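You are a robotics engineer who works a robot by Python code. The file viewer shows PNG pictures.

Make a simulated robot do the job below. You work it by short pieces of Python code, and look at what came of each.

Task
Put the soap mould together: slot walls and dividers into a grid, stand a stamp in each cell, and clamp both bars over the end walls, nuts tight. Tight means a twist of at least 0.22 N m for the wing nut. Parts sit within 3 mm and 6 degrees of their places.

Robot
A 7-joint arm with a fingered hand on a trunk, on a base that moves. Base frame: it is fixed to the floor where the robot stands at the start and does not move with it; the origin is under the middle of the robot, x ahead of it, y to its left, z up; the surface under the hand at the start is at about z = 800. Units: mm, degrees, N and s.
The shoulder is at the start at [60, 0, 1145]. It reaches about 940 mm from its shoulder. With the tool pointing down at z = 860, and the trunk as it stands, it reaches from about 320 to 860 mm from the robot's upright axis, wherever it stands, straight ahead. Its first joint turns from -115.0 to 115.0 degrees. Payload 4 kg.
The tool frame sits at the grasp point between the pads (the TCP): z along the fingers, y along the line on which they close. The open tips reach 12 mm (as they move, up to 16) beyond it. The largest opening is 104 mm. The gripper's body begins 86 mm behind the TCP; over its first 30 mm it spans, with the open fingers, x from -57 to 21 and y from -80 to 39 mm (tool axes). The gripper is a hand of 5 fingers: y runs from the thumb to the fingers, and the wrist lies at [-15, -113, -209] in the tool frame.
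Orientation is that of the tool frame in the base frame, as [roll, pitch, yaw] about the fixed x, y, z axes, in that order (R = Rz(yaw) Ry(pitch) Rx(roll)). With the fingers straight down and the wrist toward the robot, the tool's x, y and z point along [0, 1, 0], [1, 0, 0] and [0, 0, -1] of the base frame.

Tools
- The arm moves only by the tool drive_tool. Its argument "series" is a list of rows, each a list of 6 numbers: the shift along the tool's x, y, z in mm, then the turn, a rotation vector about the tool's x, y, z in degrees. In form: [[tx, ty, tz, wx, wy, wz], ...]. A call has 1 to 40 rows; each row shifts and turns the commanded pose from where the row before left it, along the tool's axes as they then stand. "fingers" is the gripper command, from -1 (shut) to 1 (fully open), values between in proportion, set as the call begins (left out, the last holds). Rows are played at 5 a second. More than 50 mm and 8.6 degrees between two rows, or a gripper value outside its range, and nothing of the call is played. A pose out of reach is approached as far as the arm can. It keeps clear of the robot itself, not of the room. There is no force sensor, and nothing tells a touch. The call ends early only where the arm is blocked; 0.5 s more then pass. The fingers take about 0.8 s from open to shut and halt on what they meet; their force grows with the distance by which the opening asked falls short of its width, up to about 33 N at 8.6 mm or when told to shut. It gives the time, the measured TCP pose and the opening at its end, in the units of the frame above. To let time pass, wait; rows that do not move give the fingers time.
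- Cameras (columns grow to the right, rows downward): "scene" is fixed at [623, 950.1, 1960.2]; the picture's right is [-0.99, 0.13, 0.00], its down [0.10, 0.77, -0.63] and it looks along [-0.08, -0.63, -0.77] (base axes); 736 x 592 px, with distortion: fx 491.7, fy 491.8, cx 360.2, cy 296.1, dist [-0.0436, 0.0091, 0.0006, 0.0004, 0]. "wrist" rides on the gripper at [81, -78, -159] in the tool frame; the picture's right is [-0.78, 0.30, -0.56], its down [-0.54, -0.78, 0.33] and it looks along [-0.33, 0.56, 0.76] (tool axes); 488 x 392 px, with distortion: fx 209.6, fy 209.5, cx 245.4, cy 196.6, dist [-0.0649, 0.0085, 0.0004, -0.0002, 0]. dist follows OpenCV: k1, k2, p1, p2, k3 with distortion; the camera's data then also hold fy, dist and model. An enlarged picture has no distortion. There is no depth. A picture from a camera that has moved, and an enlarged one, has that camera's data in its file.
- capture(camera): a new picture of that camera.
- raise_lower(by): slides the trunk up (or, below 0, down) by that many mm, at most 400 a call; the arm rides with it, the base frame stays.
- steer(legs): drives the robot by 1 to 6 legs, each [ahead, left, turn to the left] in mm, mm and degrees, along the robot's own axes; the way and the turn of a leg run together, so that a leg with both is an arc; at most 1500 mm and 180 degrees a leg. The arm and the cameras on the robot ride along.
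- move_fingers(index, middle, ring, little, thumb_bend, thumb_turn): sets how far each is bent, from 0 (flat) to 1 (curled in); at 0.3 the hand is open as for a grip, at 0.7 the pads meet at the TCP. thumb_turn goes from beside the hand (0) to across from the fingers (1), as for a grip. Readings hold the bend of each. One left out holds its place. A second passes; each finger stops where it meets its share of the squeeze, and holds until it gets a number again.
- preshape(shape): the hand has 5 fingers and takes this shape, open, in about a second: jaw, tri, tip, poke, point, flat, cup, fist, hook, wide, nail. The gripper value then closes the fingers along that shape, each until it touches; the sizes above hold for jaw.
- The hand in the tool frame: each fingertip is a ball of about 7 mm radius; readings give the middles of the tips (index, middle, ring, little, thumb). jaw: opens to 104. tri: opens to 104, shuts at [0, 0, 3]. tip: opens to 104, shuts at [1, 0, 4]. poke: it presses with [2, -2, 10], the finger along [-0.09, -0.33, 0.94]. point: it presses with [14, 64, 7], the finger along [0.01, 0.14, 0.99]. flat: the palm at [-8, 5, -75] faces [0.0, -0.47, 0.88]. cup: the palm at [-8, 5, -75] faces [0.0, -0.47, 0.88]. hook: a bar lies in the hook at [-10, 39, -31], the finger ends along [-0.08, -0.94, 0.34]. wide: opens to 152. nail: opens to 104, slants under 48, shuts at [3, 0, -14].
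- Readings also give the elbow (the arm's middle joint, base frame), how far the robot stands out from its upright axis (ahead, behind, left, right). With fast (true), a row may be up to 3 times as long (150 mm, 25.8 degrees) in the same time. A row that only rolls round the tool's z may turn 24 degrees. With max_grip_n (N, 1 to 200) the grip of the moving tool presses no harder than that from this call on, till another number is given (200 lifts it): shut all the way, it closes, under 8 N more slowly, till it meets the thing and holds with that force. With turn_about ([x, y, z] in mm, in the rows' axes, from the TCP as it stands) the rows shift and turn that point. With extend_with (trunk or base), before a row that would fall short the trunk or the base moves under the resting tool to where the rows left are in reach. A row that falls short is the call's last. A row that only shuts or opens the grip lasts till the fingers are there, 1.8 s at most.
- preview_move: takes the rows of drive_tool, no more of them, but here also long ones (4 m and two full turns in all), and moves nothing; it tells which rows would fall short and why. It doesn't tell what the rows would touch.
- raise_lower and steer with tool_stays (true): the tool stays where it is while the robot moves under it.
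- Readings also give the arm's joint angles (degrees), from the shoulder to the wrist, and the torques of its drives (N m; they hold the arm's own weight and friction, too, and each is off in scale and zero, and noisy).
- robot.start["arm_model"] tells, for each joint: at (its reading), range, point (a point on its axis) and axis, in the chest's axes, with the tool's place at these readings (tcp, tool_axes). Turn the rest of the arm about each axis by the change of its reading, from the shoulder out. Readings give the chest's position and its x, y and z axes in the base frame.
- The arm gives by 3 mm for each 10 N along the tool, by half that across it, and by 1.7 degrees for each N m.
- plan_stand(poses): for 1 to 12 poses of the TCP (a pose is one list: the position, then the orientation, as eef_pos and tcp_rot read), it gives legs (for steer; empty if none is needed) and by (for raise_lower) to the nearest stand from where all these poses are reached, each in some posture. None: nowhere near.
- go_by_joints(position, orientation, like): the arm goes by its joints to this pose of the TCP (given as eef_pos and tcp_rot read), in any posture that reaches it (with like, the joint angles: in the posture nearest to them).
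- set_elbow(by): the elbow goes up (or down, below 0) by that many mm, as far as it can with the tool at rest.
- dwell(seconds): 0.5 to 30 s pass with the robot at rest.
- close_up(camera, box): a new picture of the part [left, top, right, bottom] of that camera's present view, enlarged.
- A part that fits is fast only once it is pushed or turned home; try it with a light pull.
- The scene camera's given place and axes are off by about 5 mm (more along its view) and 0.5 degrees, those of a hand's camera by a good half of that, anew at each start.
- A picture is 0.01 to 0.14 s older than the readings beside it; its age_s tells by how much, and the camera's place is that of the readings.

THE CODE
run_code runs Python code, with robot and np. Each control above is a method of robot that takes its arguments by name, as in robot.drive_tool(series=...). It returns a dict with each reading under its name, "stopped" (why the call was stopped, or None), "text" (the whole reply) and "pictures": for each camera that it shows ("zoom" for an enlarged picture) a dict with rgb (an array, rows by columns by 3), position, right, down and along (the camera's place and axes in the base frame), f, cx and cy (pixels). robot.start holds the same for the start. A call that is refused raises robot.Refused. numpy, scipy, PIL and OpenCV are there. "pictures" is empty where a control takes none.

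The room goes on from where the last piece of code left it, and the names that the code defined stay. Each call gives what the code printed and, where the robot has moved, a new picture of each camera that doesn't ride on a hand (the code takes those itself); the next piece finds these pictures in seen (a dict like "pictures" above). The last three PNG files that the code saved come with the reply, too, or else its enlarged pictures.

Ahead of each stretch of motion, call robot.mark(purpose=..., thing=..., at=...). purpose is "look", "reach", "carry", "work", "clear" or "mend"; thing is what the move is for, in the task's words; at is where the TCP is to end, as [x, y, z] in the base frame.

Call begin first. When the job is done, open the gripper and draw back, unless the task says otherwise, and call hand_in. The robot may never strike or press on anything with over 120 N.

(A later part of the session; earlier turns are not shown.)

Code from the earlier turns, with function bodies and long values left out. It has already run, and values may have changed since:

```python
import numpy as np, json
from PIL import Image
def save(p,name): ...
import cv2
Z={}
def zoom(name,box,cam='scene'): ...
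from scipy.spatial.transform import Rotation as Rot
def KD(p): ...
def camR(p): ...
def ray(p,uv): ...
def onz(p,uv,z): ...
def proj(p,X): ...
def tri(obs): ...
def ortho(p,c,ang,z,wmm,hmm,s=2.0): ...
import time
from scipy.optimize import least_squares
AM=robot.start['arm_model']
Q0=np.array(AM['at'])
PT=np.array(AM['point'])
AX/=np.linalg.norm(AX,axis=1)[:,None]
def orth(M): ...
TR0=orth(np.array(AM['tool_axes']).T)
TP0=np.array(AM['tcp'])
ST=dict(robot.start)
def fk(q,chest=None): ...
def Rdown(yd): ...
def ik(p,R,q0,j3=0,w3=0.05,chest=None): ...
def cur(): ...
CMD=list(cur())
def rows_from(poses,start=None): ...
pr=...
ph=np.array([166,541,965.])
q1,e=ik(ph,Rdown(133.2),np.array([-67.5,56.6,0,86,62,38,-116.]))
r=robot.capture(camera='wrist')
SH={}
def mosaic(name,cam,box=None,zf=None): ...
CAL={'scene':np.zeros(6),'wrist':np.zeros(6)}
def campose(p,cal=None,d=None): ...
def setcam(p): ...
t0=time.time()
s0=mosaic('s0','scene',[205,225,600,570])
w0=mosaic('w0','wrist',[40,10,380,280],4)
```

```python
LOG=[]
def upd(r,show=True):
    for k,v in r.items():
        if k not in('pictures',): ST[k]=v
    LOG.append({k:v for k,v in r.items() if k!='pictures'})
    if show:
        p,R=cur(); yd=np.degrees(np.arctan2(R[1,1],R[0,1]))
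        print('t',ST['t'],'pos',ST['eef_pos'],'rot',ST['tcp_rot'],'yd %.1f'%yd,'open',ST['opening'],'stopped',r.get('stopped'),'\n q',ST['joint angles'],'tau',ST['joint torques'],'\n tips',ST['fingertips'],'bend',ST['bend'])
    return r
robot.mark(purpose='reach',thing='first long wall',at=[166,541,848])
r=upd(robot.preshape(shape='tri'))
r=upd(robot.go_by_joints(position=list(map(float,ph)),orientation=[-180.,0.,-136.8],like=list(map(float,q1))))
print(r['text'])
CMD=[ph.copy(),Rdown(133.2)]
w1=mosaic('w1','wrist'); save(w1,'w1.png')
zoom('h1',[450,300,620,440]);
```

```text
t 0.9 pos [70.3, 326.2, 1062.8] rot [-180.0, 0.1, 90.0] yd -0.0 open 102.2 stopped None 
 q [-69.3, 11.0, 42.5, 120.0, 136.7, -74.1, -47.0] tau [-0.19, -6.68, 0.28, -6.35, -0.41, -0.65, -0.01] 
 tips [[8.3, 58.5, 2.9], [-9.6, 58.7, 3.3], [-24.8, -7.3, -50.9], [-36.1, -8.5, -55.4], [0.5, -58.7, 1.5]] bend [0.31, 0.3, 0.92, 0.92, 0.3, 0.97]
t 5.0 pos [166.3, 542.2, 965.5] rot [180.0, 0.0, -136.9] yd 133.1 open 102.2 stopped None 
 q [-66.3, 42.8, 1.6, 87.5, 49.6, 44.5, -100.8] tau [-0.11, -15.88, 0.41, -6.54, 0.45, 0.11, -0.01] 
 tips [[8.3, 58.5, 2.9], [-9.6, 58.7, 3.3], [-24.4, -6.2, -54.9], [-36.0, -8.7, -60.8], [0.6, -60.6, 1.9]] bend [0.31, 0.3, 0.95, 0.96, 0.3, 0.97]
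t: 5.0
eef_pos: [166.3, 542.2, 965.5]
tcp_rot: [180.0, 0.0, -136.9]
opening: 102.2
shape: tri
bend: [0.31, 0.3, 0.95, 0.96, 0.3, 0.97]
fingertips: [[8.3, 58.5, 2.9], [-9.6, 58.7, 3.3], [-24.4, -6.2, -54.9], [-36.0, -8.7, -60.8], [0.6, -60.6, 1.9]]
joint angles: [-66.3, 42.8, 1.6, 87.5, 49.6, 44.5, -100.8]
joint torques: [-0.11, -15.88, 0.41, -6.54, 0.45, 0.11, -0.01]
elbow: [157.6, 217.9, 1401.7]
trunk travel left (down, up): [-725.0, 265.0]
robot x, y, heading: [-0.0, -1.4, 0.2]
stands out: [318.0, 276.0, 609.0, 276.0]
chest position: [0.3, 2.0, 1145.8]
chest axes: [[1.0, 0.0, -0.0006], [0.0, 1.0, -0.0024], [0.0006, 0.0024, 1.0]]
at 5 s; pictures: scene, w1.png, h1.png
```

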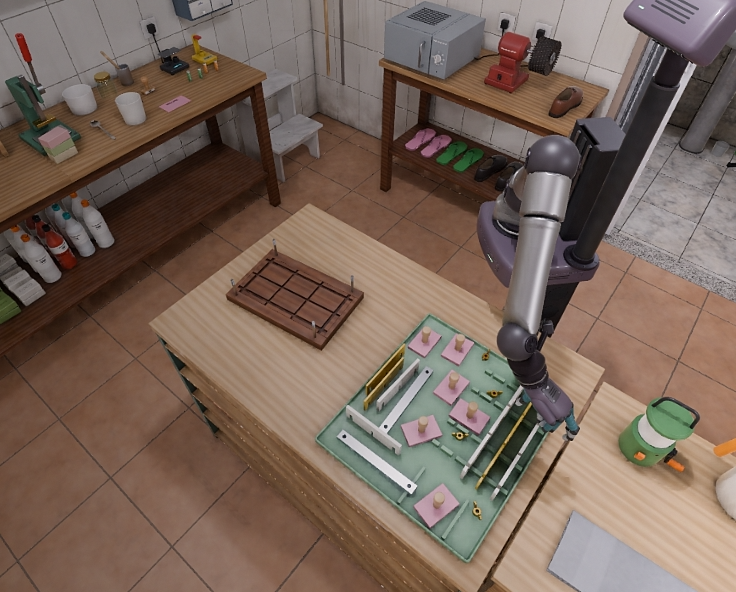

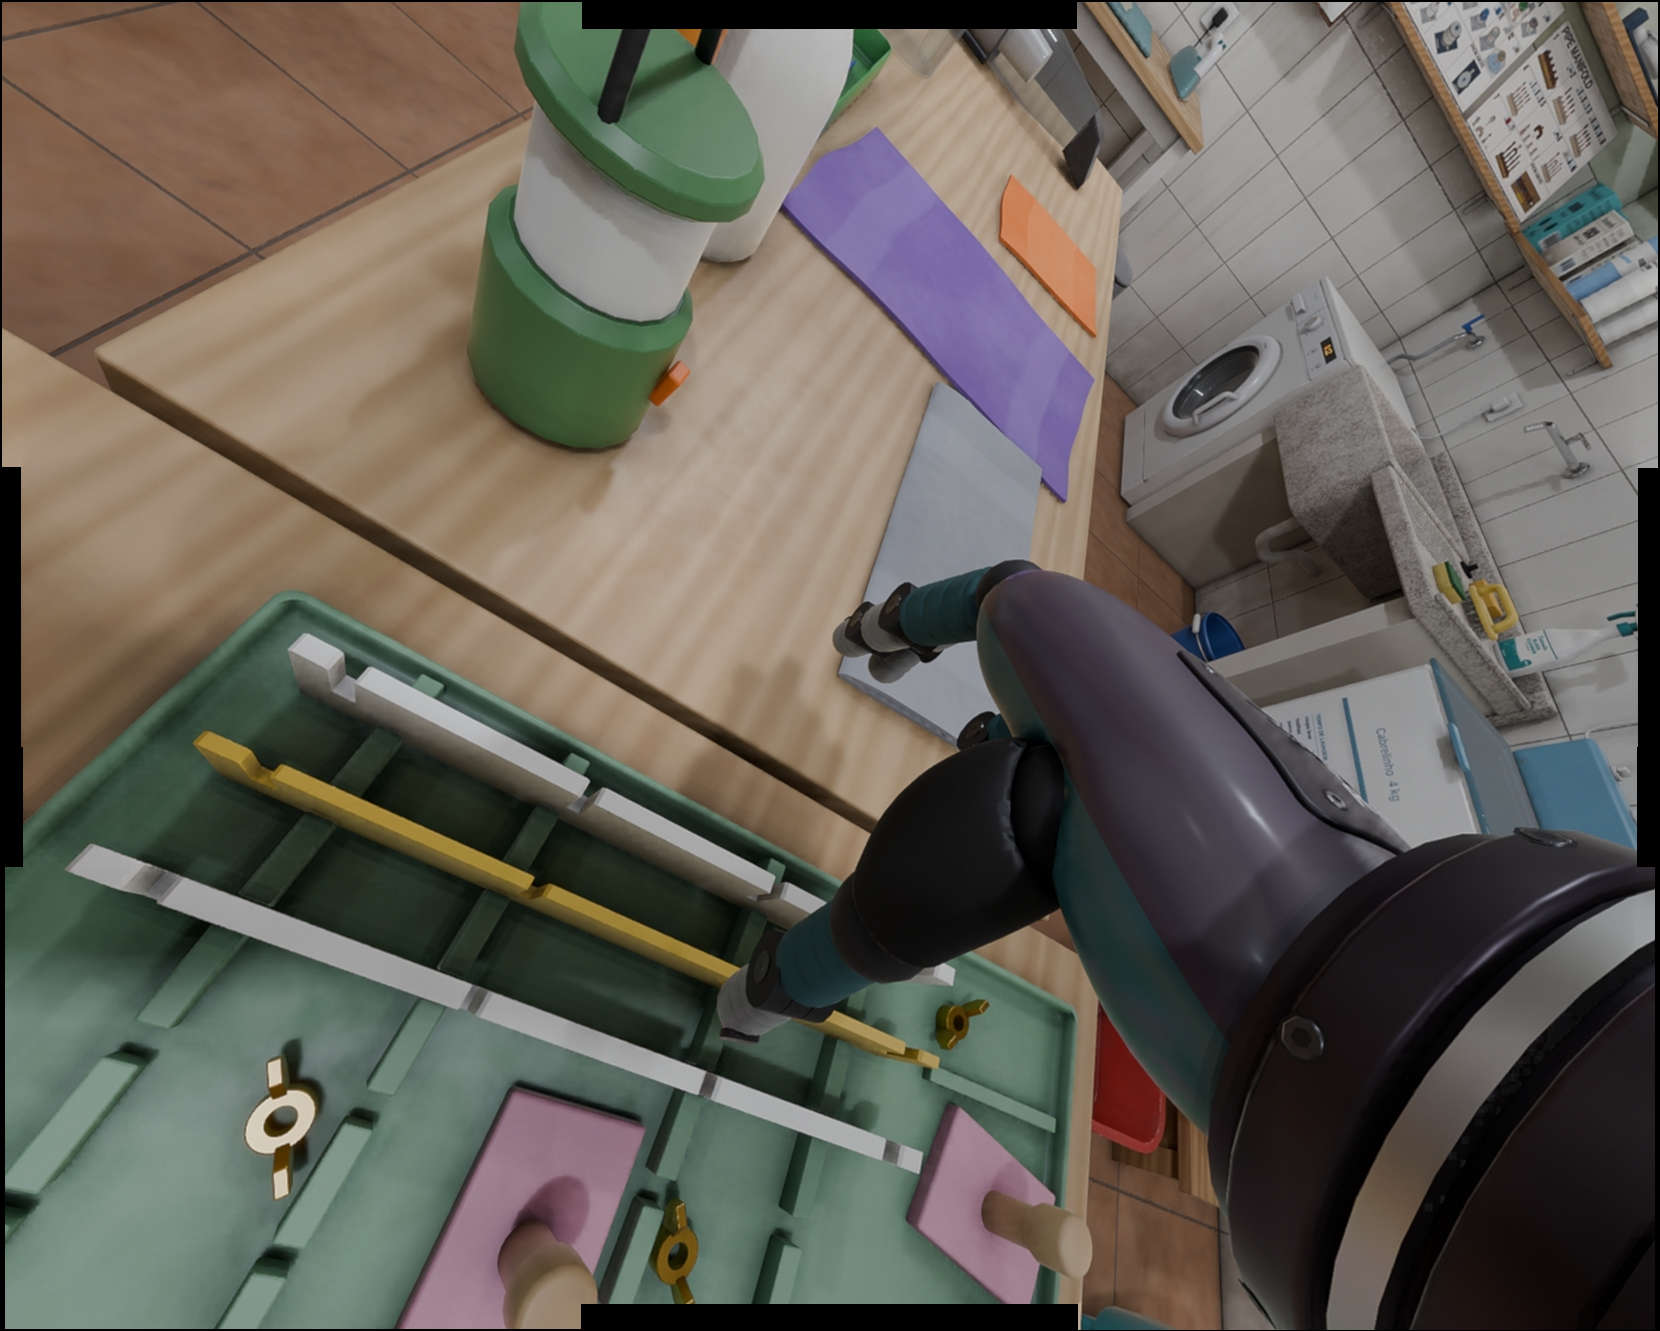

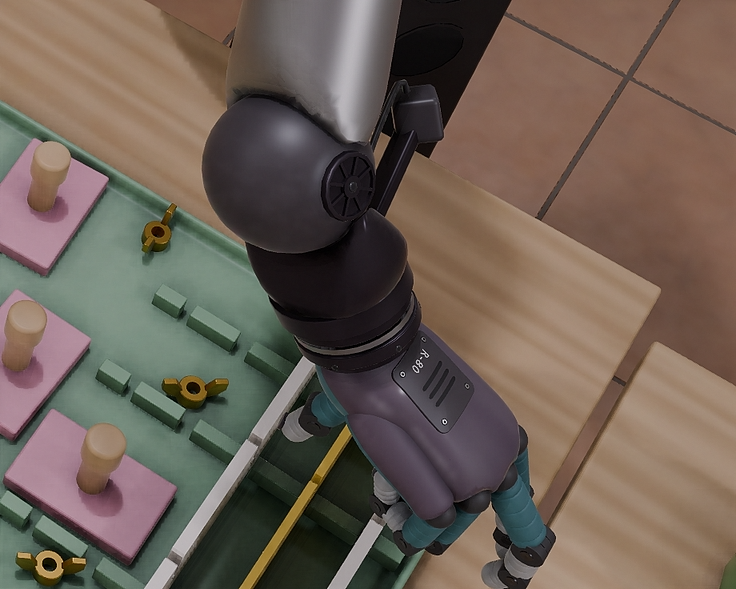

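```python
def z2s(zn,uv,s=None):
    s=s or SH['s0']; p=Z[zn]; return ((uv[0]-p['cx'])/p['f']*s['f']+s['cx'],(uv[1]-p['cy'])/p['f']*s['f']+s['cy'])
PF={
'N2':[('s0',z2s('t3',(531,349))),('w0',(610,796)),('w1',(280,1121))],
'N3':[('s0',z2s('l1',(136,163))),('w0',(552,531)),('w1',(677,1253))],
'N4':[('s0',z2s('zt',(437,462))),('w0',(214,281)),('w1',(959,1023))],
'N1':[('s0',z2s('t3',(495,191))),('w0',(786,925))],
'A1':[('s0',z2s('s2',(618,249))),('w0',(852,681))],
'A2':[('s0',z2s('s1',(409,305))),('w0',(755,426))],
'B1':[('s0',z2s('s1',(106,377))),('w0',(798,343))],
'B2':[('s0',z2s('zt',(285,404))),('w0',(525,262))],
'L3n':[('s0',z2s('t2',(546,142))),('w0',(339,1016)),('w1',(295,640))],
'L1n':[('s0',z2s('t2',(432,74))),('w0',(567,961)),('w1',(97,855))],
'L2n':[('s0',z2s('t2',(487,108))),('w0',(465,986)),('w1',(200,737))],
'L1f':[('s0',z2s('l1',(173,382))),('w0',(408,329)),('w1',(921,1163))],
'D1':[('s0',z2s('l1',(333,46))),('w0',(520,686)),('w1',(515,1089))],
'D2':[('s0',z2s('l1',(262,158))),('w0',(497,584)),('w1',(645,1125))],
'st1':[('s0',z2s('b2',(229,386))),('w0',(1160,505))],
'st2':[('s0',z2s('b1',(162,351))),('w0',(1307,501))],
'bc':[('s0',z2s('b2',(286,556))),('w0',(1071,540))],
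}
def pj(p,R,C,X):
    c=(np.atleast_2d(X)-C)@R.T; return np.c_[c[:,0]/c[:,2]*p['f']+p['cx'],c[:,1]/c[:,2]*p['f']+p['cy']]
names=list(PF); X0=np.array([tri([(SH[n],uv) for n,uv in PF[k]])[0] for k in names])
def f(x):
    cal={'scene':x[:6],'wrist':x[6:12]}; ds={'w0':x[12:18],'w1':x[18:24],'s0':np.zeros(6)}
    X=x[24:].reshape(-1,3); res=[x[:6]/[4,4,6,.4,.4,.4],x[6:12]/[2.5,2.5,3.5,.25,.25,.25],x[12:24]/([.4]*3+[.06]*3+[.4]*3+[.06]*3)]
    cp={n:campose(SH[n],cal,ds[n]) for n in ds}
    for i,k in enumerate(names):
        for n,uv in PF[k]: res.append((pj(SH[n],*cp[n],X[i])[0]-uv)/1.5)
    return np.concatenate(res)
s=least_squares(f,np.r_[np.zeros(24),X0.ravel()],loss='soft_l1')
np.set_printoptions(precision=2)
print(s.x[:24].reshape(4,6)); cov=np.linalg.inv(s.jac.T@s.jac); print(np.sqrt(np.diag(cov))[:24].reshape(4,6))
print(s.fun[24:].reshape(-1,2).T*1.5)
for k,X in zip(names,s.x[24:].reshape(-1,3)): print(k,X)
CAL['scene']=s.x[:6].copy(); CAL['wrist']=s.x[6:12].copy()
for p in SH.values(): setcam(p)
for n in ['w0','w1']:
    p=SH[n]; R=Rot.from_euler('xyz',p['st']['tcp_rot'],degrees=True).as_matrix(); print(R.T@(p['pos0']-p['st']['eef_pos']), (p['R0']@R).ravel().round(4).tolist())
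```

```text
[[-0.1   0.42 -1.69  0.2   0.15  0.05]
 [ 0.46 -2.08  3.1  -0.02 -0.   -0.15]
 [ 0.   -0.    0.05  0.   -0.   -0.  ]
 [ 0.01 -0.04 -0.01 -0.    0.   -0.  ]]
[[3.57 3.67 5.54 0.19 0.17 0.23]
 [1.98 1.9  2.81 0.16 0.17 0.19]
 [0.4  0.4  0.4  0.06 0.06 0.06]
 [0.4  0.4  0.4  0.06 0.06 0.06]]
[[-1.13 -0.04  0.56  0.95  0.2   0.72  0.42  1.14 -0.01  0.1   0.31 -0.12 -0.48 -0.1  -0.34 -0.03 -0.13 -0.4  -1.11 -0.64  0.87  2.32  0.36 -2.72 -3.63  0.21
  -0.38  0.41 -0.07  0.77 -0.61  0.33  4.28 -1.03 -0.05 -1.89  0.18  0.02  0.34  0.   -0.05 -0.01 -0.14]
 [-1.58  0.32 -0.56  0.59  1.54  1.    0.38 -0.18 -0.39  0.23  0.03 -0.3  -0.06 -0.18 -0.03 -0.06 -0.01 -0.47  0.01 -0.54  1.09 -0.54  5.8  -2.12  0.16 -1.02
   0.44  0.72  0.11 -0.82 -0.6   1.33 -1.67 -0.87 -0.39  0.46  0.79  0.19  0.08 -0.03 -0.02 -0.07 -0.03]]
N2 [201.17 395.43 816.53]
N3 [319.08 495.99 816.91]
N4 [326.06 675.05 816.64]
N1 [189.77 282.46 817.15]
A1 [360.34 311.03 818.49]
A2 [494.97 449.66 818.33]
B1 [599.21 461.7  818.86]
B2 [466.41 602.26 826.39]
L3n [ 50.95 431.7  854.87]
L1n [106.85 375.79 853.69]
L2n [ 79.22 402.43 854.6 ]
L1f [338.27 592.16 858.03]
D1 [230.38 459.14 815.19]
D2 [270.83 499.31 815.37]
st1 [647.67 164.56 897.33]
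st2 [868.7  -15.96 897.48]
bc [633.38 196.7  828.35]
[  80.3  -77.6 -160.8] [-0.7755, 0.2963, -0.5574, -0.5353, -0.7767, 0.3319, -0.3346, 0.5558, 0.761]
[  81.72  -81.03 -159.8 ] [-0.776, 0.2955, -0.5572, -0.5349, -0.7765, 0.3331, -0.3342, 0.5565, 0.7606]
at 5 s; pictures: none, as the robot has not moved
```

```python
from scipy import ndimage as ndi
from scipy.spatial import cKDTree
DIM=dict(H=50.,tw=8.,td=5.,Ll=322.,Ls=164.,sw=9.5,sd=6.5,sl=25.,u1=47.5,u2=144.,v1=66.5,gw=9.5,gd=6.5,gz=6.,pl=325.,ps=166.5,BL=349.,BW=225.,BH=22.,
         su=144.,sv=97.5,sr=4.,sh=69.,bl=222.,bw=24.,bt=10.,bh=5.,ml=86.,mw=56.,mt=8.,kh=62.,kr=11.5)
def prism(out,t):
    E=[];n=len(out)
    for i in range(n):
        a,b=out[i],out[(i+1)%n]
        for y in(-t/2,t/2): E.append([[a[0],y,a[1]],[b[0],y,b[1]]])
        E.append([[a[0],-t/2,a[1]],[a[0],t/2,a[1]]])
    return E
def boxE(x0,x1,y0,y1,z0,z1,bottom=True,vert=True):
    c=[(x0,y0),(x1,y0),(x1,y1),(x0,y1)];E=[]
    for i in range(4):
        a,b=c[i],c[(i+1)%4]; E.append([[*a,z1],[*b,z1]])
        if bottom:E.append([[*a,z0],[*b,z0]])
        if vert:E.append([[*a,z0],[*a,z1]])
    return E
def circ(cx,cy,z,r,n=12):
    a=np.linspace(0,2*np.pi,n+1); r=r*(1+(np.pi/n)**2/3); P=np.c_[cx+r*np.cos(a),cy+r*np.sin(a),np.full(n+1,z)]
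    return [[P[i],P[i+1]] for i in range(n)]
def model(kind,D):
    B=[]
    if kind in('LW','LD','SW','SD'):
        t=D['tw'] if kind[1]=='W' else D['td']; H=D['H']
        if kind[0]=='L':
            L=D['Ll']/2; sl=[(-D['u2'],D['sw']),(-D['u1'],D['sd']),(D['u1'],D['sd']),(D['u2'],D['sw'])]; za,zb_,zs=0,-H,-D['sl']
        else:
            L=D['Ls']/2; sl=[(-D['v1'],D['sw']),(0,D['sd']),(D['v1'],D['sw'])]; za,zb_,zs=-H,0,-H+D['sl']
        out=[(-L,zb_),(-L,za)];x=-L
        for c,w_ in sl:
            out+=[(c-w_/2,za),(c-w_/2,zs),(c+w_/2,zs),(c+w_/2,za)]; B.append([x,c-w_/2,-t/2,t/2,-H,0]); x=c+w_/2
        out+=[(L,za),(L,zb_)]; B.append([x,L,-t/2,t/2,-H,0]); B.append([-L,L,-t/2,t/2,min(zs,zb_),max(zs,zb_)])
        E=prism(out,t)
    elif kind=='base':
        g=D['gz'];u1,u2,v1,gw,gd=D['u1'],D['u2'],D['v1'],D['gw']/2,D['gd']/2;pl,ps=D['pl']/2,D['ps']/2;BL,BW=D['BL']/2,D['BW']/2
        xs=[(-pl,-u2-gw),(-u2+gw,-u1-gd),(-u1+gd,u1-gd),(u1+gd,u2-gw),(u2+gw,pl)]; ys=[(-ps,-v1-gw),(-v1+gw,-gd),(gd,v1-gw),(v1+gw,ps)]
        E=[]
        for a in xs:
            for b in ys: E+=boxE(*a,*b,-g,0,vert=False); B.append([*a,*b,-g,0])
        E+=boxE(-BL,BL,-BW,BW,-D['BH'],0)
        for sx in(-1,1):
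            for c,h in((-v1,gw),(0,gd),(v1,gw)): E.append([[sx*pl,c-h,0],[sx*pl,c+h,0]])
            for c,h in((-u2,gw),(-u1,gd),(u1,gd),(u2,gw)): E.append([[c-h,sx*ps,0],[c+h,sx*ps,0]])
        B+=[[-BL,BL,-BW,BW,-D['BH'],-g],[-BL,-pl,-BW,BW,-g-1,0],[pl,BL,-BW,BW,-g-1,0],[-BL,BL,-BW,-ps,-g-1,0],[-BL,BL,ps,BW,-g-1,0]]
        for sx in(-1,1):
            for sy in(-1,1):
                x,y,r=sx*D['su'],sy*D['sv'],D['sr']; B.append([x-r,x+r,y-r,y+r,0,D['sh']-1])
    elif kind=='bar':
        b=[-D['bl']/2,D['bl']/2,-D['bw']/2,D['bw']/2,-D['bt'],0]; E=boxE(*b)+circ(-D['sv'],0,0,D['bh'])+circ(D['sv'],0,0,D['bh']); B=[b]
    elif kind=='stamp':
        b=[-D['ml']/2,D['ml']/2,-D['mw']/2,D['mw']/2,0,D['mt']]; E=boxE(*b,vert=False); r=D['kr']; B=[b,[-r,r,-r,r,0,D['kh']]]
    else: return MODELS[kind](D)
    return np.array(E,float),np.array(B,float)
MODELS={}
OB={}
def poseR(ps): return Rot.from_euler('xyz',ps[3:],degrees=True).as_matrix()
def addob(n,kind,pose,flat=True): OB[n]=dict(kind=kind,pose=np.array(pose,float),flat=flat)
def handcaps(st):
    p=np.array(st['eef_pos']);R=Rot.from_euler('xyz',st['tcp_rot'],degrees=True).as_matrix();T=np.array(st['fingertips']);C=[]
    kn=[[10,24,-84],[-10,26,-84],[-30,22,-88],[-48,16,-94]]
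    for i in range(4):
        mid=np.array([(T[i,0]+kn[i][0])/2,max(38,T[i,1]*.5+30),-46]) if T[i,2]>-30 else np.array([kn[i][0],22,-44])
        C+=[(kn[i],mid,13),(mid,T[i],12)]
    tm=np.array([2,T[4,1]*.6-24,-42]); C+=[([5,-32,-100],tm,19),(tm,T[4],12)]
    C+=[([-2,-50,-130],[2,14,-90],24),([-30,-50,-130],[-38,10,-94],24),([-15,-113,-209],[-15,-60,-138],42)]
    out=[(p+R@np.array(a,float),p+R@np.array(b,float),r) for a,b,r in C]
    w_=p+R@[-15,-113,-209]; arm=[(w_,np.array(st['elbow']),58),(np.array(st['elbow']),np.array(st['chest position'])+np.array(st['chest axes'][0])*60,62),(w_,p+R@[88,-88,-172],20)]
    return out,arm
def capshit(C,X,caps):
    hit=np.zeros(len(X),bool); d=X-C; L=np.linalg.norm(d,axis=1); d=d/L[:,None]
    for a,b,r in caps:
        for s in np.linspace(0,1,int(np.linalg.norm(b-a)/(r*.5))+2):
            q=a+(b-a)*s-C; t=np.clip(d@q,0,L); hit|=np.linalg.norm(q-d*t[:,None],axis=1)<r
    return hit
def boxhit(C,X,ob,eps=0.15):
    R=poseR(ob['pose']); o=R.T@(C-ob['pose'][:3]); d=(X-C)@R; B=model(ob['kind'],DIM)[1]; hit=np.zeros(len(X),bool)
    d=np.where(np.abs(d)<1e-9,1e-9,d)
    for b in B:
        lo=(b[0::2]+eps-o)/d; hi=(b[1::2]-eps-o)/d
        t0=np.minimum(lo,hi).max(1); t1=np.maximum(lo,hi).min(1); hit|=(t0<t1)&(t0<1)&(t1>0)
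    return hit
def samples(p,n,occ,step=7,hand=True):
    ob=OB[n]; R,C=campose(p); E=model(ob['kind'],DIM)[0]; Ew=E@poseR(ob['pose']).T+ob['pose'][:3]
    ids=[];ss=[]
    for i,e in enumerate(Ew):
        dz=((e-C)@R[2])
        if dz.min()<20: continue
        uv=pj(p,R,C,e); l=np.linalg.norm(uv[1]-uv[0])
        if l<3.5: continue
        k=int(min(max(1,(l-4)//step),120)); ids+=[i]*k; ss+=list((np.arange(k)+1)/(k+1))
    ids=np.array(ids,int);ss=np.array(ss)
    if len(ids)==0: return None
    X=Ew[ids,0]+(Ew[ids,1]-Ew[ids,0])*ss[:,None]; uv=pj(p,R,C,X); tg=pj(p,R,C,X+(Ew[ids,1]-Ew[ids,0])*1e-3)-uv; tg/=np.linalg.norm(tg,axis=1)[:,None]
    h,w_=p['rgb'].shape[:2]; ok=(uv[:,0]>12)&(uv[:,0]<w_-12)&(uv[:,1]>12)&(uv[:,1]<h-12)
    ok[ok]&=p['valid'][uv[ok,1].astype(int),uv[ok,0].astype(int)]
    for m in set(occ)|{n}: ok&=~boxhit(C,X,OB[m])
    if hand:
        hc,ac=handcaps(p['st']); ok&=~capshit(C,X,hc+(ac if p['cam']=='scene' else []))
    return dict(ids=ids[ok],s=ss[ok],X=X[ok],uv=uv[ok],tg=tg[ok],nm=np.c_[-tg[ok,1],tg[ok,0]])
def feat(p):
    if 'F' not in p: p['F']=cv2.GaussianBlur(np.sqrt(p['rgb'].astype(np.float32)+8)*16,(0,0),0.7)
    return p['F']
def profiles(p,S,Rg):
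    o=np.arange(-Rg-1,Rg+1.01,0.5); acc=0
    for a in(-2,-1,0,1,2):
        P=(S['uv']+S['tg']*a)[:,None,:]+S['nm'][:,None,:]*o[None,:,None]
        acc=acc+cv2.remap(feat(p),P[...,0].astype(np.float32),P[...,1].astype(np.float32),cv2.INTER_CUBIC)/5
    g=np.linalg.norm(acc[:,2:]-acc[:,:-2],axis=2)/np.sqrt(3); return o[1:-1],g
def measure(p,n,occ,Rg=4,thr=2.5,hand=True):
    S=samples(p,n,occ,hand=hand)
    if S is None or len(S['ids'])<3: return None
    o,g=profiles(p,S,Rg); tree=cKDTree(S['uv']); N=len(S['ids']); off=np.zeros(N); ok=np.zeros(N,bool)
    for i,nb in enumerate(tree.query_ball_point(S['uv'],2*Rg+5)):
        nb=np.array(nb); nb=nb[S['ids'][nb]!=S['ids'][i]]; lo,hi=-Rg,Rg
        if len(nb):
            dd=S['uv'][nb]-S['uv'][i]; m=(np.abs(dd@S['tg'][i])<5.5)&(np.abs(S['tg'][nb]@S['tg'][i])>0.95); dn=(dd@S['nm'][i])[m]
            dn=dn[np.abs(dn)>0.3]
            if len(dn) and np.abs(dn).min()<3: continue
            if (dn>0).any(): hi=min(hi,dn[dn>0].min()/2)
            if (dn<0).any(): lo=max(lo,dn[dn<0].max()/2)
        gi=g[i]; pk=np.where((gi[1:-1]>=gi[:-2])&(gi[1:-1]>gi[2:])&(o[1:-1]>=lo)&(o[1:-1]<=hi)&(gi[1:-1]>thr))[0]+1
        if len(pk)==0: continue
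        j=pk[np.argmax(gi[pk]*np.exp(-0.5*(o[pk]/Rg)**2))]; den=gi[j-1]-2*gi[j]+gi[j+1]
        off[i]=o[j]+0.5*0.5*(gi[j-1]-gi[j+1])/den; ok[i]=True
    if ok.sum()<3: return None
    ids=S['ids'][ok]; cnt=np.bincount(ids)[ids]
    return dict(shot=p['name'],ob=n,ids=ids,s=S['s'][ok],uv=(S['uv']+S['nm']*off[:,None])[ok],nm=S['nm'][ok],w=1/np.sqrt(1+cnt/4.),N=N)
def overlay(p,obs,occ=None,box=None,sc=1,fn='ov.png',M=None,hand=True,mx=1500):
    Ss=[samples(p,n,obs if occ is None else occ,step=5,hand=hand) for n in obs]; uv=np.vstack([S['uv'] for S in Ss if S is not None])
    if box is None: box=[uv[:,0].min()-30,uv[:,1].min()-30,uv[:,0].max()+30,uv[:,1].max()+30]
    h,w_=p['rgb'].shape[:2]; box=[int(max(0,box[0])),int(max(0,box[1])),int(min(w_,box[2])),int(min(h,box[3]))]
    sc=min(sc,mx/(box[2]-box[0]),mx/(box[3]-box[1]))
    im=cv2.warpAffine(p['rgb'],np.array([[sc,0,-box[0]*sc],[0,sc,-box[1]*sc]],float),(int((box[2]-box[0])*sc),int((box[3]-box[1])*sc)),flags=cv2.INTER_CUBIC)
    for u in (uv-box[:2])*sc: cv2.circle(im,(int(u[0]*16),int(u[1]*16)),14,(0,255,255),-1,cv2.LINE_AA,4)
    if fn: Image.fromarray(im).save(fn)
    return im
def crop(p,box,sc=2,fn='c.png',gam=1):
    box=[int(b) for b in box]
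    im=cv2.warpAffine(p['rgb'],np.array([[sc,0,-box[0]*sc],[0,sc,-box[1]*sc]],float),(int((box[2]-box[0])*sc),int((box[3]-box[1])*sc)),flags=cv2.INTER_CUBIC)
    if gam!=1: im=(255*(im/255.)**gam).astype(np.uint8)
    if fn: Image.fromarray(im).save(fn)
    return im
def fromends(a,b,z): 
    a=np.array(a);b=np.array(b); return [*(a+b)[:2]/2,z,0,0,np.degrees(np.arctan2(b[1]-a[1],b[0]-a[0]))]
def zs(zn,uv,z): return onz(s0,[z2s(zn,u) for u in uv],z)
zf=807.5
c=zs('zb',[[284,137],[628,301],[459,506],[103,317]],828); print(c)
addob('base','base',fromends((c[1]+c[2])/2,(c[0]+c[3])/2,828))
addob('L3','LW',fromends(*zs('t2',[[546,142],[302,520]],zf+50),zf+50))
for n,k,a,b in [('L3','LW',z2s('t2',(546,142)),z2s('l1',(373,524))),('L2','LD',z2s('t2',(487,108)),z2s('l1',(272,456))),('L1','LW',z2s('t2',(432,74)),z2s('l1',(173,382))),
   ('W1','SW',z2s('s1',(126,152)),z2s('s1',(520,449))),('W2','SW',z2s('s2',(552,150)),z2s('s2',(234,481))),('Y2','SD',z2s('s2',(432,136)),z2s('s2',(127,481))),('Y1','SD',z2s('s2',(444,30)),z2s('s2',(144,358)))]:
    e=onz(s0,[a,b],zf+50); addob(n,k,fromends(*e,zf+50)); print(n,OB[n]['pose'],np.linalg.norm(e[0]-e[1]))
addob('barA','bar',fromends([360.3,311],[495,449.7],818.4)); addob('barB','bar',fromends([599.2,461.7],[466.4,602.3],822.6),flat=False); OB['barB']['pose'][4]=-2.2
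for n,zn,cs in [('SA','t3',[(238,191),(168,154),(309,112)]),('SB','t3',[(384,227),(307,186),(445,140)]),('SC','t3',[(350,393),(275,344),(428,299)]),
               ('SD','t3',[(468,518),(514,450),(341,440)]),('SE','t3',[(175,568),(140,483),(312,521)]),('SF','zt',[(332,494),(296,448),(397,443)])]:
    c=zs(zn,cs,815.5); ctr=(c[1]+c[2])/2; d=c[2]-c[0]; addob(n,'stamp',[ctr[0],ctr[1],zf,0,0,np.degrees(np.arctan2(d[1],d[0]))]); print(n,OB[n]['pose'],np.linalg.norm(c[1]-c[0]),np.linalg.norm(d))
TRAY=[n for n in OB if n!='base']
overlay(s0,TRAY,fn='o1.png'); overlay(w0,list(OB),fn='o2.png'); overlay(w1,['L1','L2','L3','SD','SF'],fn='o3.png');
```

```text
[[ 747.59 -165.33  828.  ]
 [ 524.81   16.47  828.  ]
 [ 648.17  165.79  828.  ]
 [ 870.1   -15.92  828.  ]]
L3 [167.76 540.68 857.5    0.     0.    42.91] 315.7109203012242
L2 [195.95 512.86 857.5    0.     0.    43.33] 316.31730376334184
L1 [222.94 483.49 857.5    0.     0.    43.29] 316.3712787230336
W1 [528.47 460.04 857.5    0.     0.   133.38] 163.40498537638564
W2 [445.22 345.99 857.5    0.     0.    40.5 ] 163.6569397143556
Y2 [481.37 338.4  857.5    0.     0.    43.39] 163.8262997611342
Y1 [469.67 296.52 857.5    0.     0.    42.97] 163.56486698831878
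SA [ 345.52  214.41  807.5     0.      0.   -137.89] 52.698550912860675 81.91219358274299
SB [ 260.41  249.77  807.5     0.      0.   -133.8 ] 56.03480587085002 83.30391881172194
SC [ 305.62  362.31  807.5     0.      0.   -138.78] 54.1128549828256 86.0932798354078
SD [281.49 449.41 807.5    0.     0.   -43.16] 54.65353874220956 84.57892913376523
SE [ 409.08  468.73  807.5     0.      0.   -168.47] 54.88877812166588 86.74043145371597
SF [ 411.45  647.38  807.5     0.      0.   -153.11] 53.736313595095496 84.47237845771028
at 5 s; pictures: o1.png, o2.png, o3.png
```

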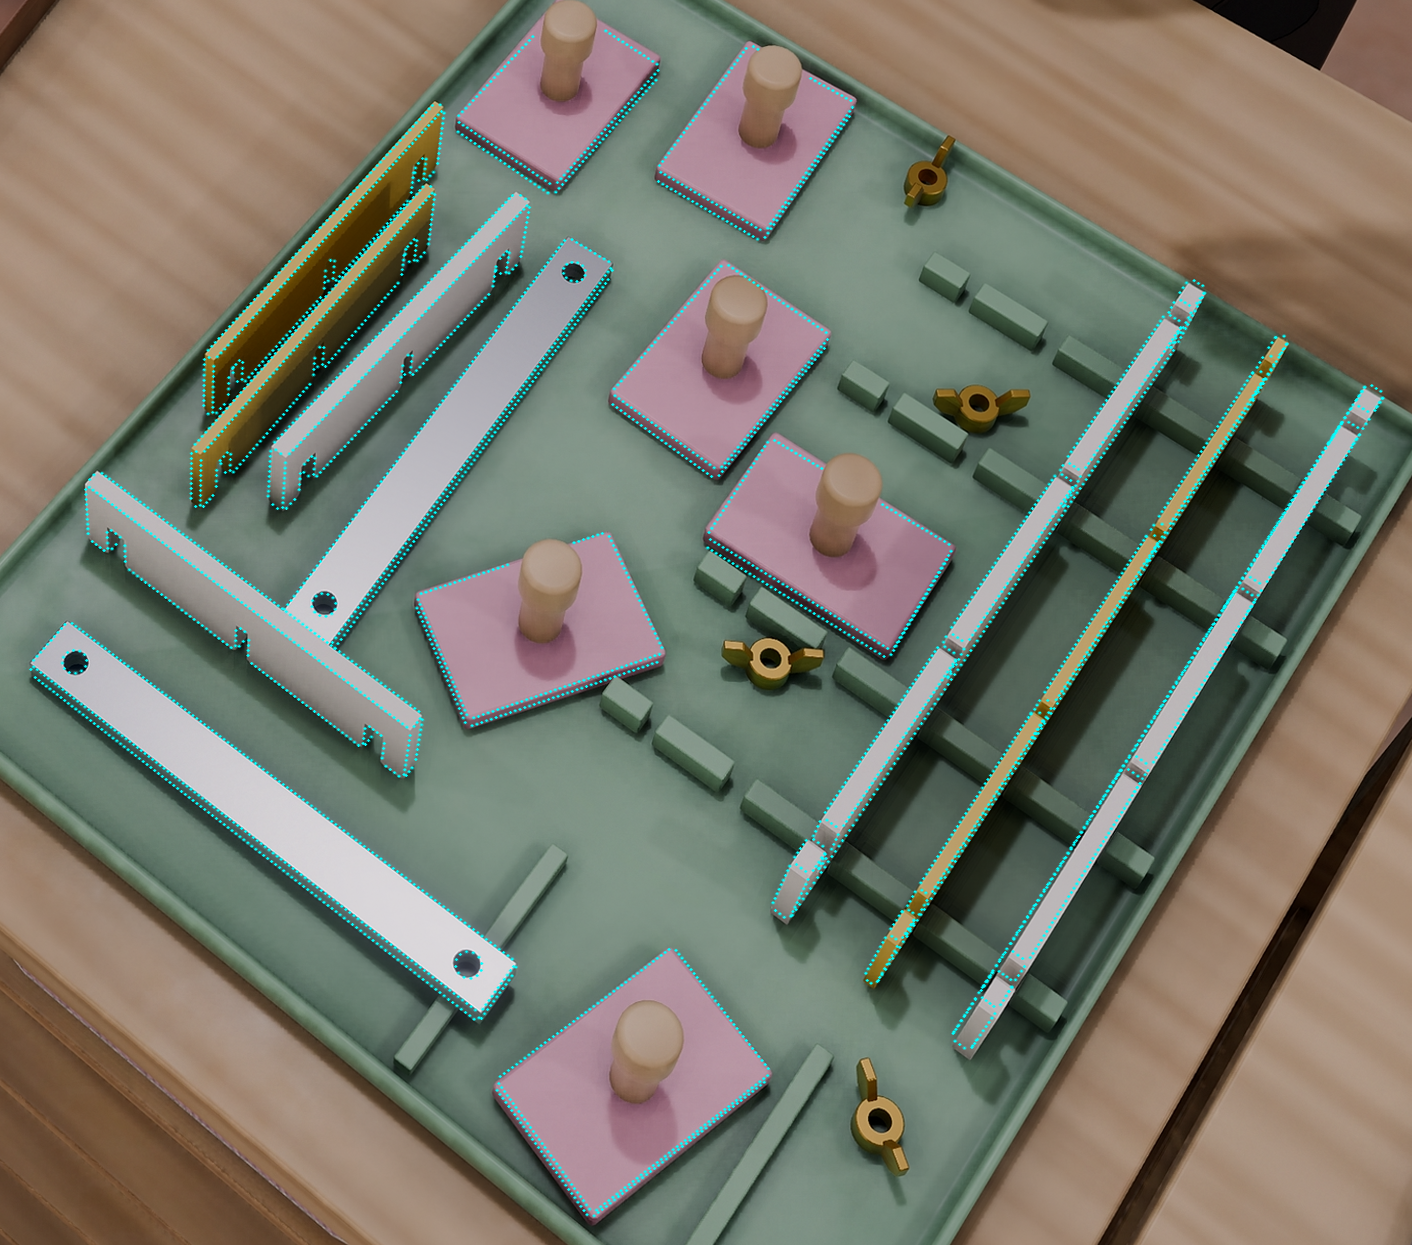

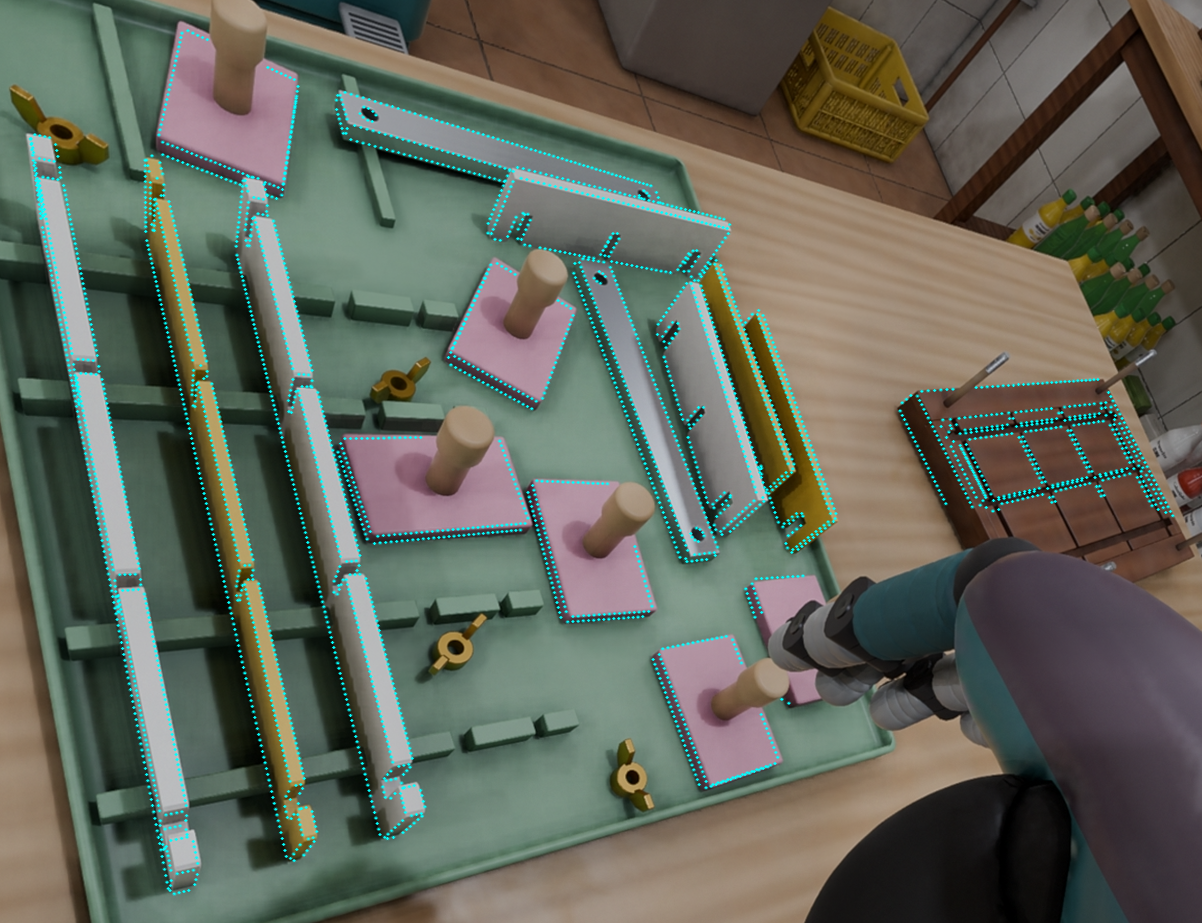

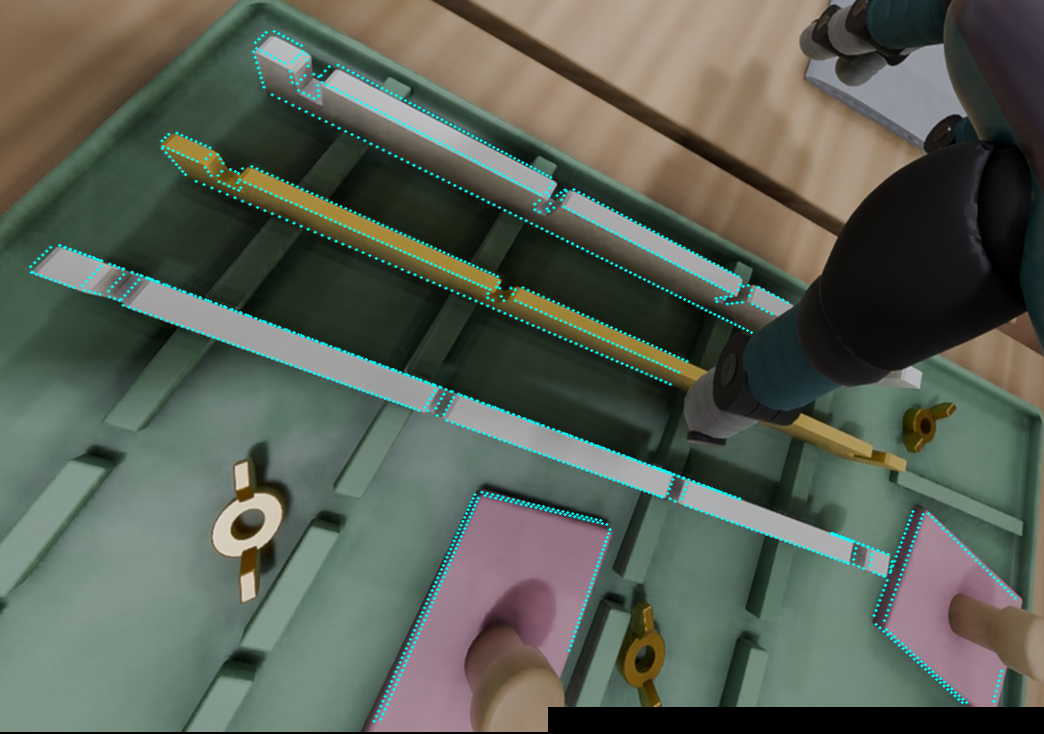

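```python
_mc={}
_model=model
def model(kind,D):
    key=(kind,tuple(D.values()))
    if key not in _mc:
        if len(_mc)>3000:_mc.clear()
        _mc[key]=_model(kind,D)
    return _mc[key]
def mres(m,sig=0.5):
    p=SH[m['shot']];ob=OB[m['ob']];R,C=campose(p);E=model(ob['kind'],DIM)[0][m['ids']]
    X=(E[:,0]+(E[:,1]-E[:,0])*m['s'][:,None])@poseR(ob['pose']).T+ob['pose'][:3]
    dep=((X-C)@R[2]).mean(); s=np.hypot(sig,0.12*p['f']/dep)
    return ((pj(p,R,C,X)-m['uv'])*m['nm']).sum(1)/s
def P_ob(n,idx=None,sig=None):
    idx=idx if idx is not None else ([0,1,2,5] if OB[n]['flat'] else range(6))
    sig=sig if sig is not None else [20,20,20,5,5,5]
    return [(('ob',n),OB[n]['pose'],i,OB[n]['pose'][i],sig[i]) for i in idx]
def P_cal(c): 
    s=[4,4,6,.4,.4,.4] if c=='scene' else [2.5,2.5,3.5,.25,.25,.25]
    return [(('cam',c),CAL[c],i,0,s[i]) for i in range(6)]
def P_shot(n,sp=0.8,sr=0.08):
    SH[n].setdefault('d',np.zeros(6)); return [(('shot',n),SH[n]['d'],i,0,sp if i<3 else sr) for i in range(6)]
def P_dim(ks,s=2): return [(('dim',k),DIM,k,DIM[k],s) for k in ks]
def solve(M,P,it=5,extra=None,verbose=False):
    def aff(tag,m): return tag[0]=='dim' or (tag[0]=='ob' and m['ob']==tag[1]) or (tag[0]=='shot' and m['shot']==tag[1]) or (tag[0]=='cam' and SH[m['shot']]['cam']==tag[1])
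    o=np.cumsum([0]+[len(m['ids']) for m in M]); w=np.concatenate([m['w'] for m in M])
    for k in range(it):
        r=np.concatenate([mres(m) for m in M]); re=extra() if extra else np.zeros(0)
        if k<2:
            J=np.zeros((len(r),len(P))); Je=np.zeros((len(re),len(P)))
            for j,(tag,c,i,mu,sg) in enumerate(P):
                old=c[i]; c[i]=old+1e-3
                for a,m in enumerate(M):
                    if aff(tag,m): J[o[a]:o[a+1],j]=(mres(m)-r[o[a]:o[a+1]])/1e-3
                if extra: Je[:,j]=(extra()-re)/1e-3
                c[i]=old
        W=w**2/(1+(r/1.5)**2); pr=np.array([(c[i]-mu)/sg**2 for _,c,i,mu,sg in P]); Hs=J.T@(J*W[:,None])+np.diag([1/q[4]**2 for q in P])+Je.T@Je
        dx=-np.linalg.solve(Hs,J.T@(W*r)+pr+Je.T@re)
        for d,(_,c,i,_,_) in zip(dx,P): c[i]+=d
    for p in SH.values(): setcam(p)
    sd=np.sqrt(np.diag(np.linalg.inv(Hs)))
    if verbose:
        for m in M: r=mres(m); print('  ',m['shot'],m['ob'],len(r),'/',m['N'],'med|r| %.2f'%np.median(np.abs(r)))
    return {(q[0],q[2]):s for q,s in zip(P,sd)}
def fit(pairs,P,Rgs=(6,4,3),extra=None,verbose=True,occ=None):
    for k,Rg in enumerate(Rgs):
        M=[measure(SH[s],n,occ[s] if occ and s in occ else obs,Rg) for s,obs in pairs.items() for n in obs]; M=[m for m in M if m]
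        sd=solve(M,P,extra=extra,verbose=verbose and k==len(Rgs)-1)
    return M,sd
DIM['Ll']=317.; OB['L3']['pose'][5]=43.25; OB['L3']['pose'][:2]+=[0.4,-0.4]
ALL=list(OB)
P=sum([P_ob(n) for n in ALL],[])+P_cal('scene')+P_cal('wrist')+P_shot('w0')+P_shot('w1')+P_dim([k for k in DIM if k not in('su','sr','sh','kh','kr')])
t0=time.time()
M,sd=fit({'s0':ALL,'w0':ALL,'w1':['L1','L2','L3','SD','SF']},P,Rgs=(6,5,4,3,3),verbose=False)
print(time.time()-t0)
print({k:round(v,2) for k,v in DIM.items()}); print(CAL,SH['w0']['d'],SH['w1']['d'])
for n in ALL: print(n,OB[n]['pose'],round(sd[(('ob',n),2)],2))
overlay(s0,['base'],sc=1.7,fn='o1.png'); overlay(w0,ALL,sc=1.3,fn='o2.png'); overlay(w1,['L1','L2','L3','SD','SF'],sc=1.4,fn='o3.png');
```

```text
8.285186767578125
{'H': np.float64(49.14), 'tw': np.float64(8.02), 'td': np.float64(4.94), 'Ll': np.float64(321.87), 'Ls': np.float64(163.8), 'sw': np.float64(8.84), 'sd': np.float64(5.63), 'sl': np.float64(24.87), 'u1': np.float64(47.19), 'u2': np.float64(143.11), 'v1': np.float64(66.11), 'gw': np.float64(9.29), 'gd': np.float64(6.36), 'gz': np.float64(7.75), 'pl': np.float64(323.75), 'ps': np.float64(165.88), 'BL': np.float64(347.2), 'BW': np.float64(223.85), 'BH': np.float64(26.24), 'su': 144.0, 'sv': np.float64(96.47), 'sr': 4.0, 'sh': 69.0, 'bl': np.float64(222.26), 'bw': np.float64(23.27), 'bt': np.float64(11.97), 'bh': np.float64(4.99), 'ml': np.float64(87.29), 'mw': np.float64(57.29), 'mt': np.float64(10.03), 'kh': 62.0, 'kr': 11.5}
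{'scene': array([ 3.36,  4.4 ,  0.59, -0.09,  0.22, -0.08]), 'wrist': array([ 0.59, -3.05,  1.35,  0.16, -0.12, -0.15])} [ 0.34 -0.32 -0.16  0.04 -0.03 -0.  ] [-0.28  0.01  0.23 -0.02  0.02 -0.01]
base [694.53  -1.15 832.34   0.     0.   -39.48] 2.47
L3 [168.73 540.89 857.19   0.     0.    43.17] 2.43
L2 [196.03 511.89 857.22   0.     0.    43.18] 2.43
L1 [223.33 482.84 857.16   0.     0.    43.2 ] 2.43
W1 [527.13 457.57 858.27   0.     0.   133.16] 2.43
W2 [443.54 343.54 858.38   0.     0.    40.57] 2.44
Y2 [479.7  335.56 858.3    0.     0.    43.36] 2.44
Y1 [467.98 293.67 858.48   0.     0.    43.23] 2.44
barA [426.44 378.2  820.48   0.     0.    45.79] 2.47
barB [531.42 529.64 824.69  -0.9   -2.24 133.2 ] 2.46
SA [ 343.77  210.51  809.05    0.      0.   -135.59] 2.49
SB [ 259.27  247.85  809.31    0.      0.   -133.22] 2.48
SC [ 305.04  360.53  809.47    0.      0.   -138.11] 2.48
SD [280.89 447.1  809.61   0.     0.   -45.24] 2.47
SE [ 408.33  467.61  809.54    0.      0.   -169.35] 2.48
SF [ 411.64  646.46  809.42    0.      0.   -152.25] 2.47
at 5 s; pictures: o1.png, o2.png, o3.png
```

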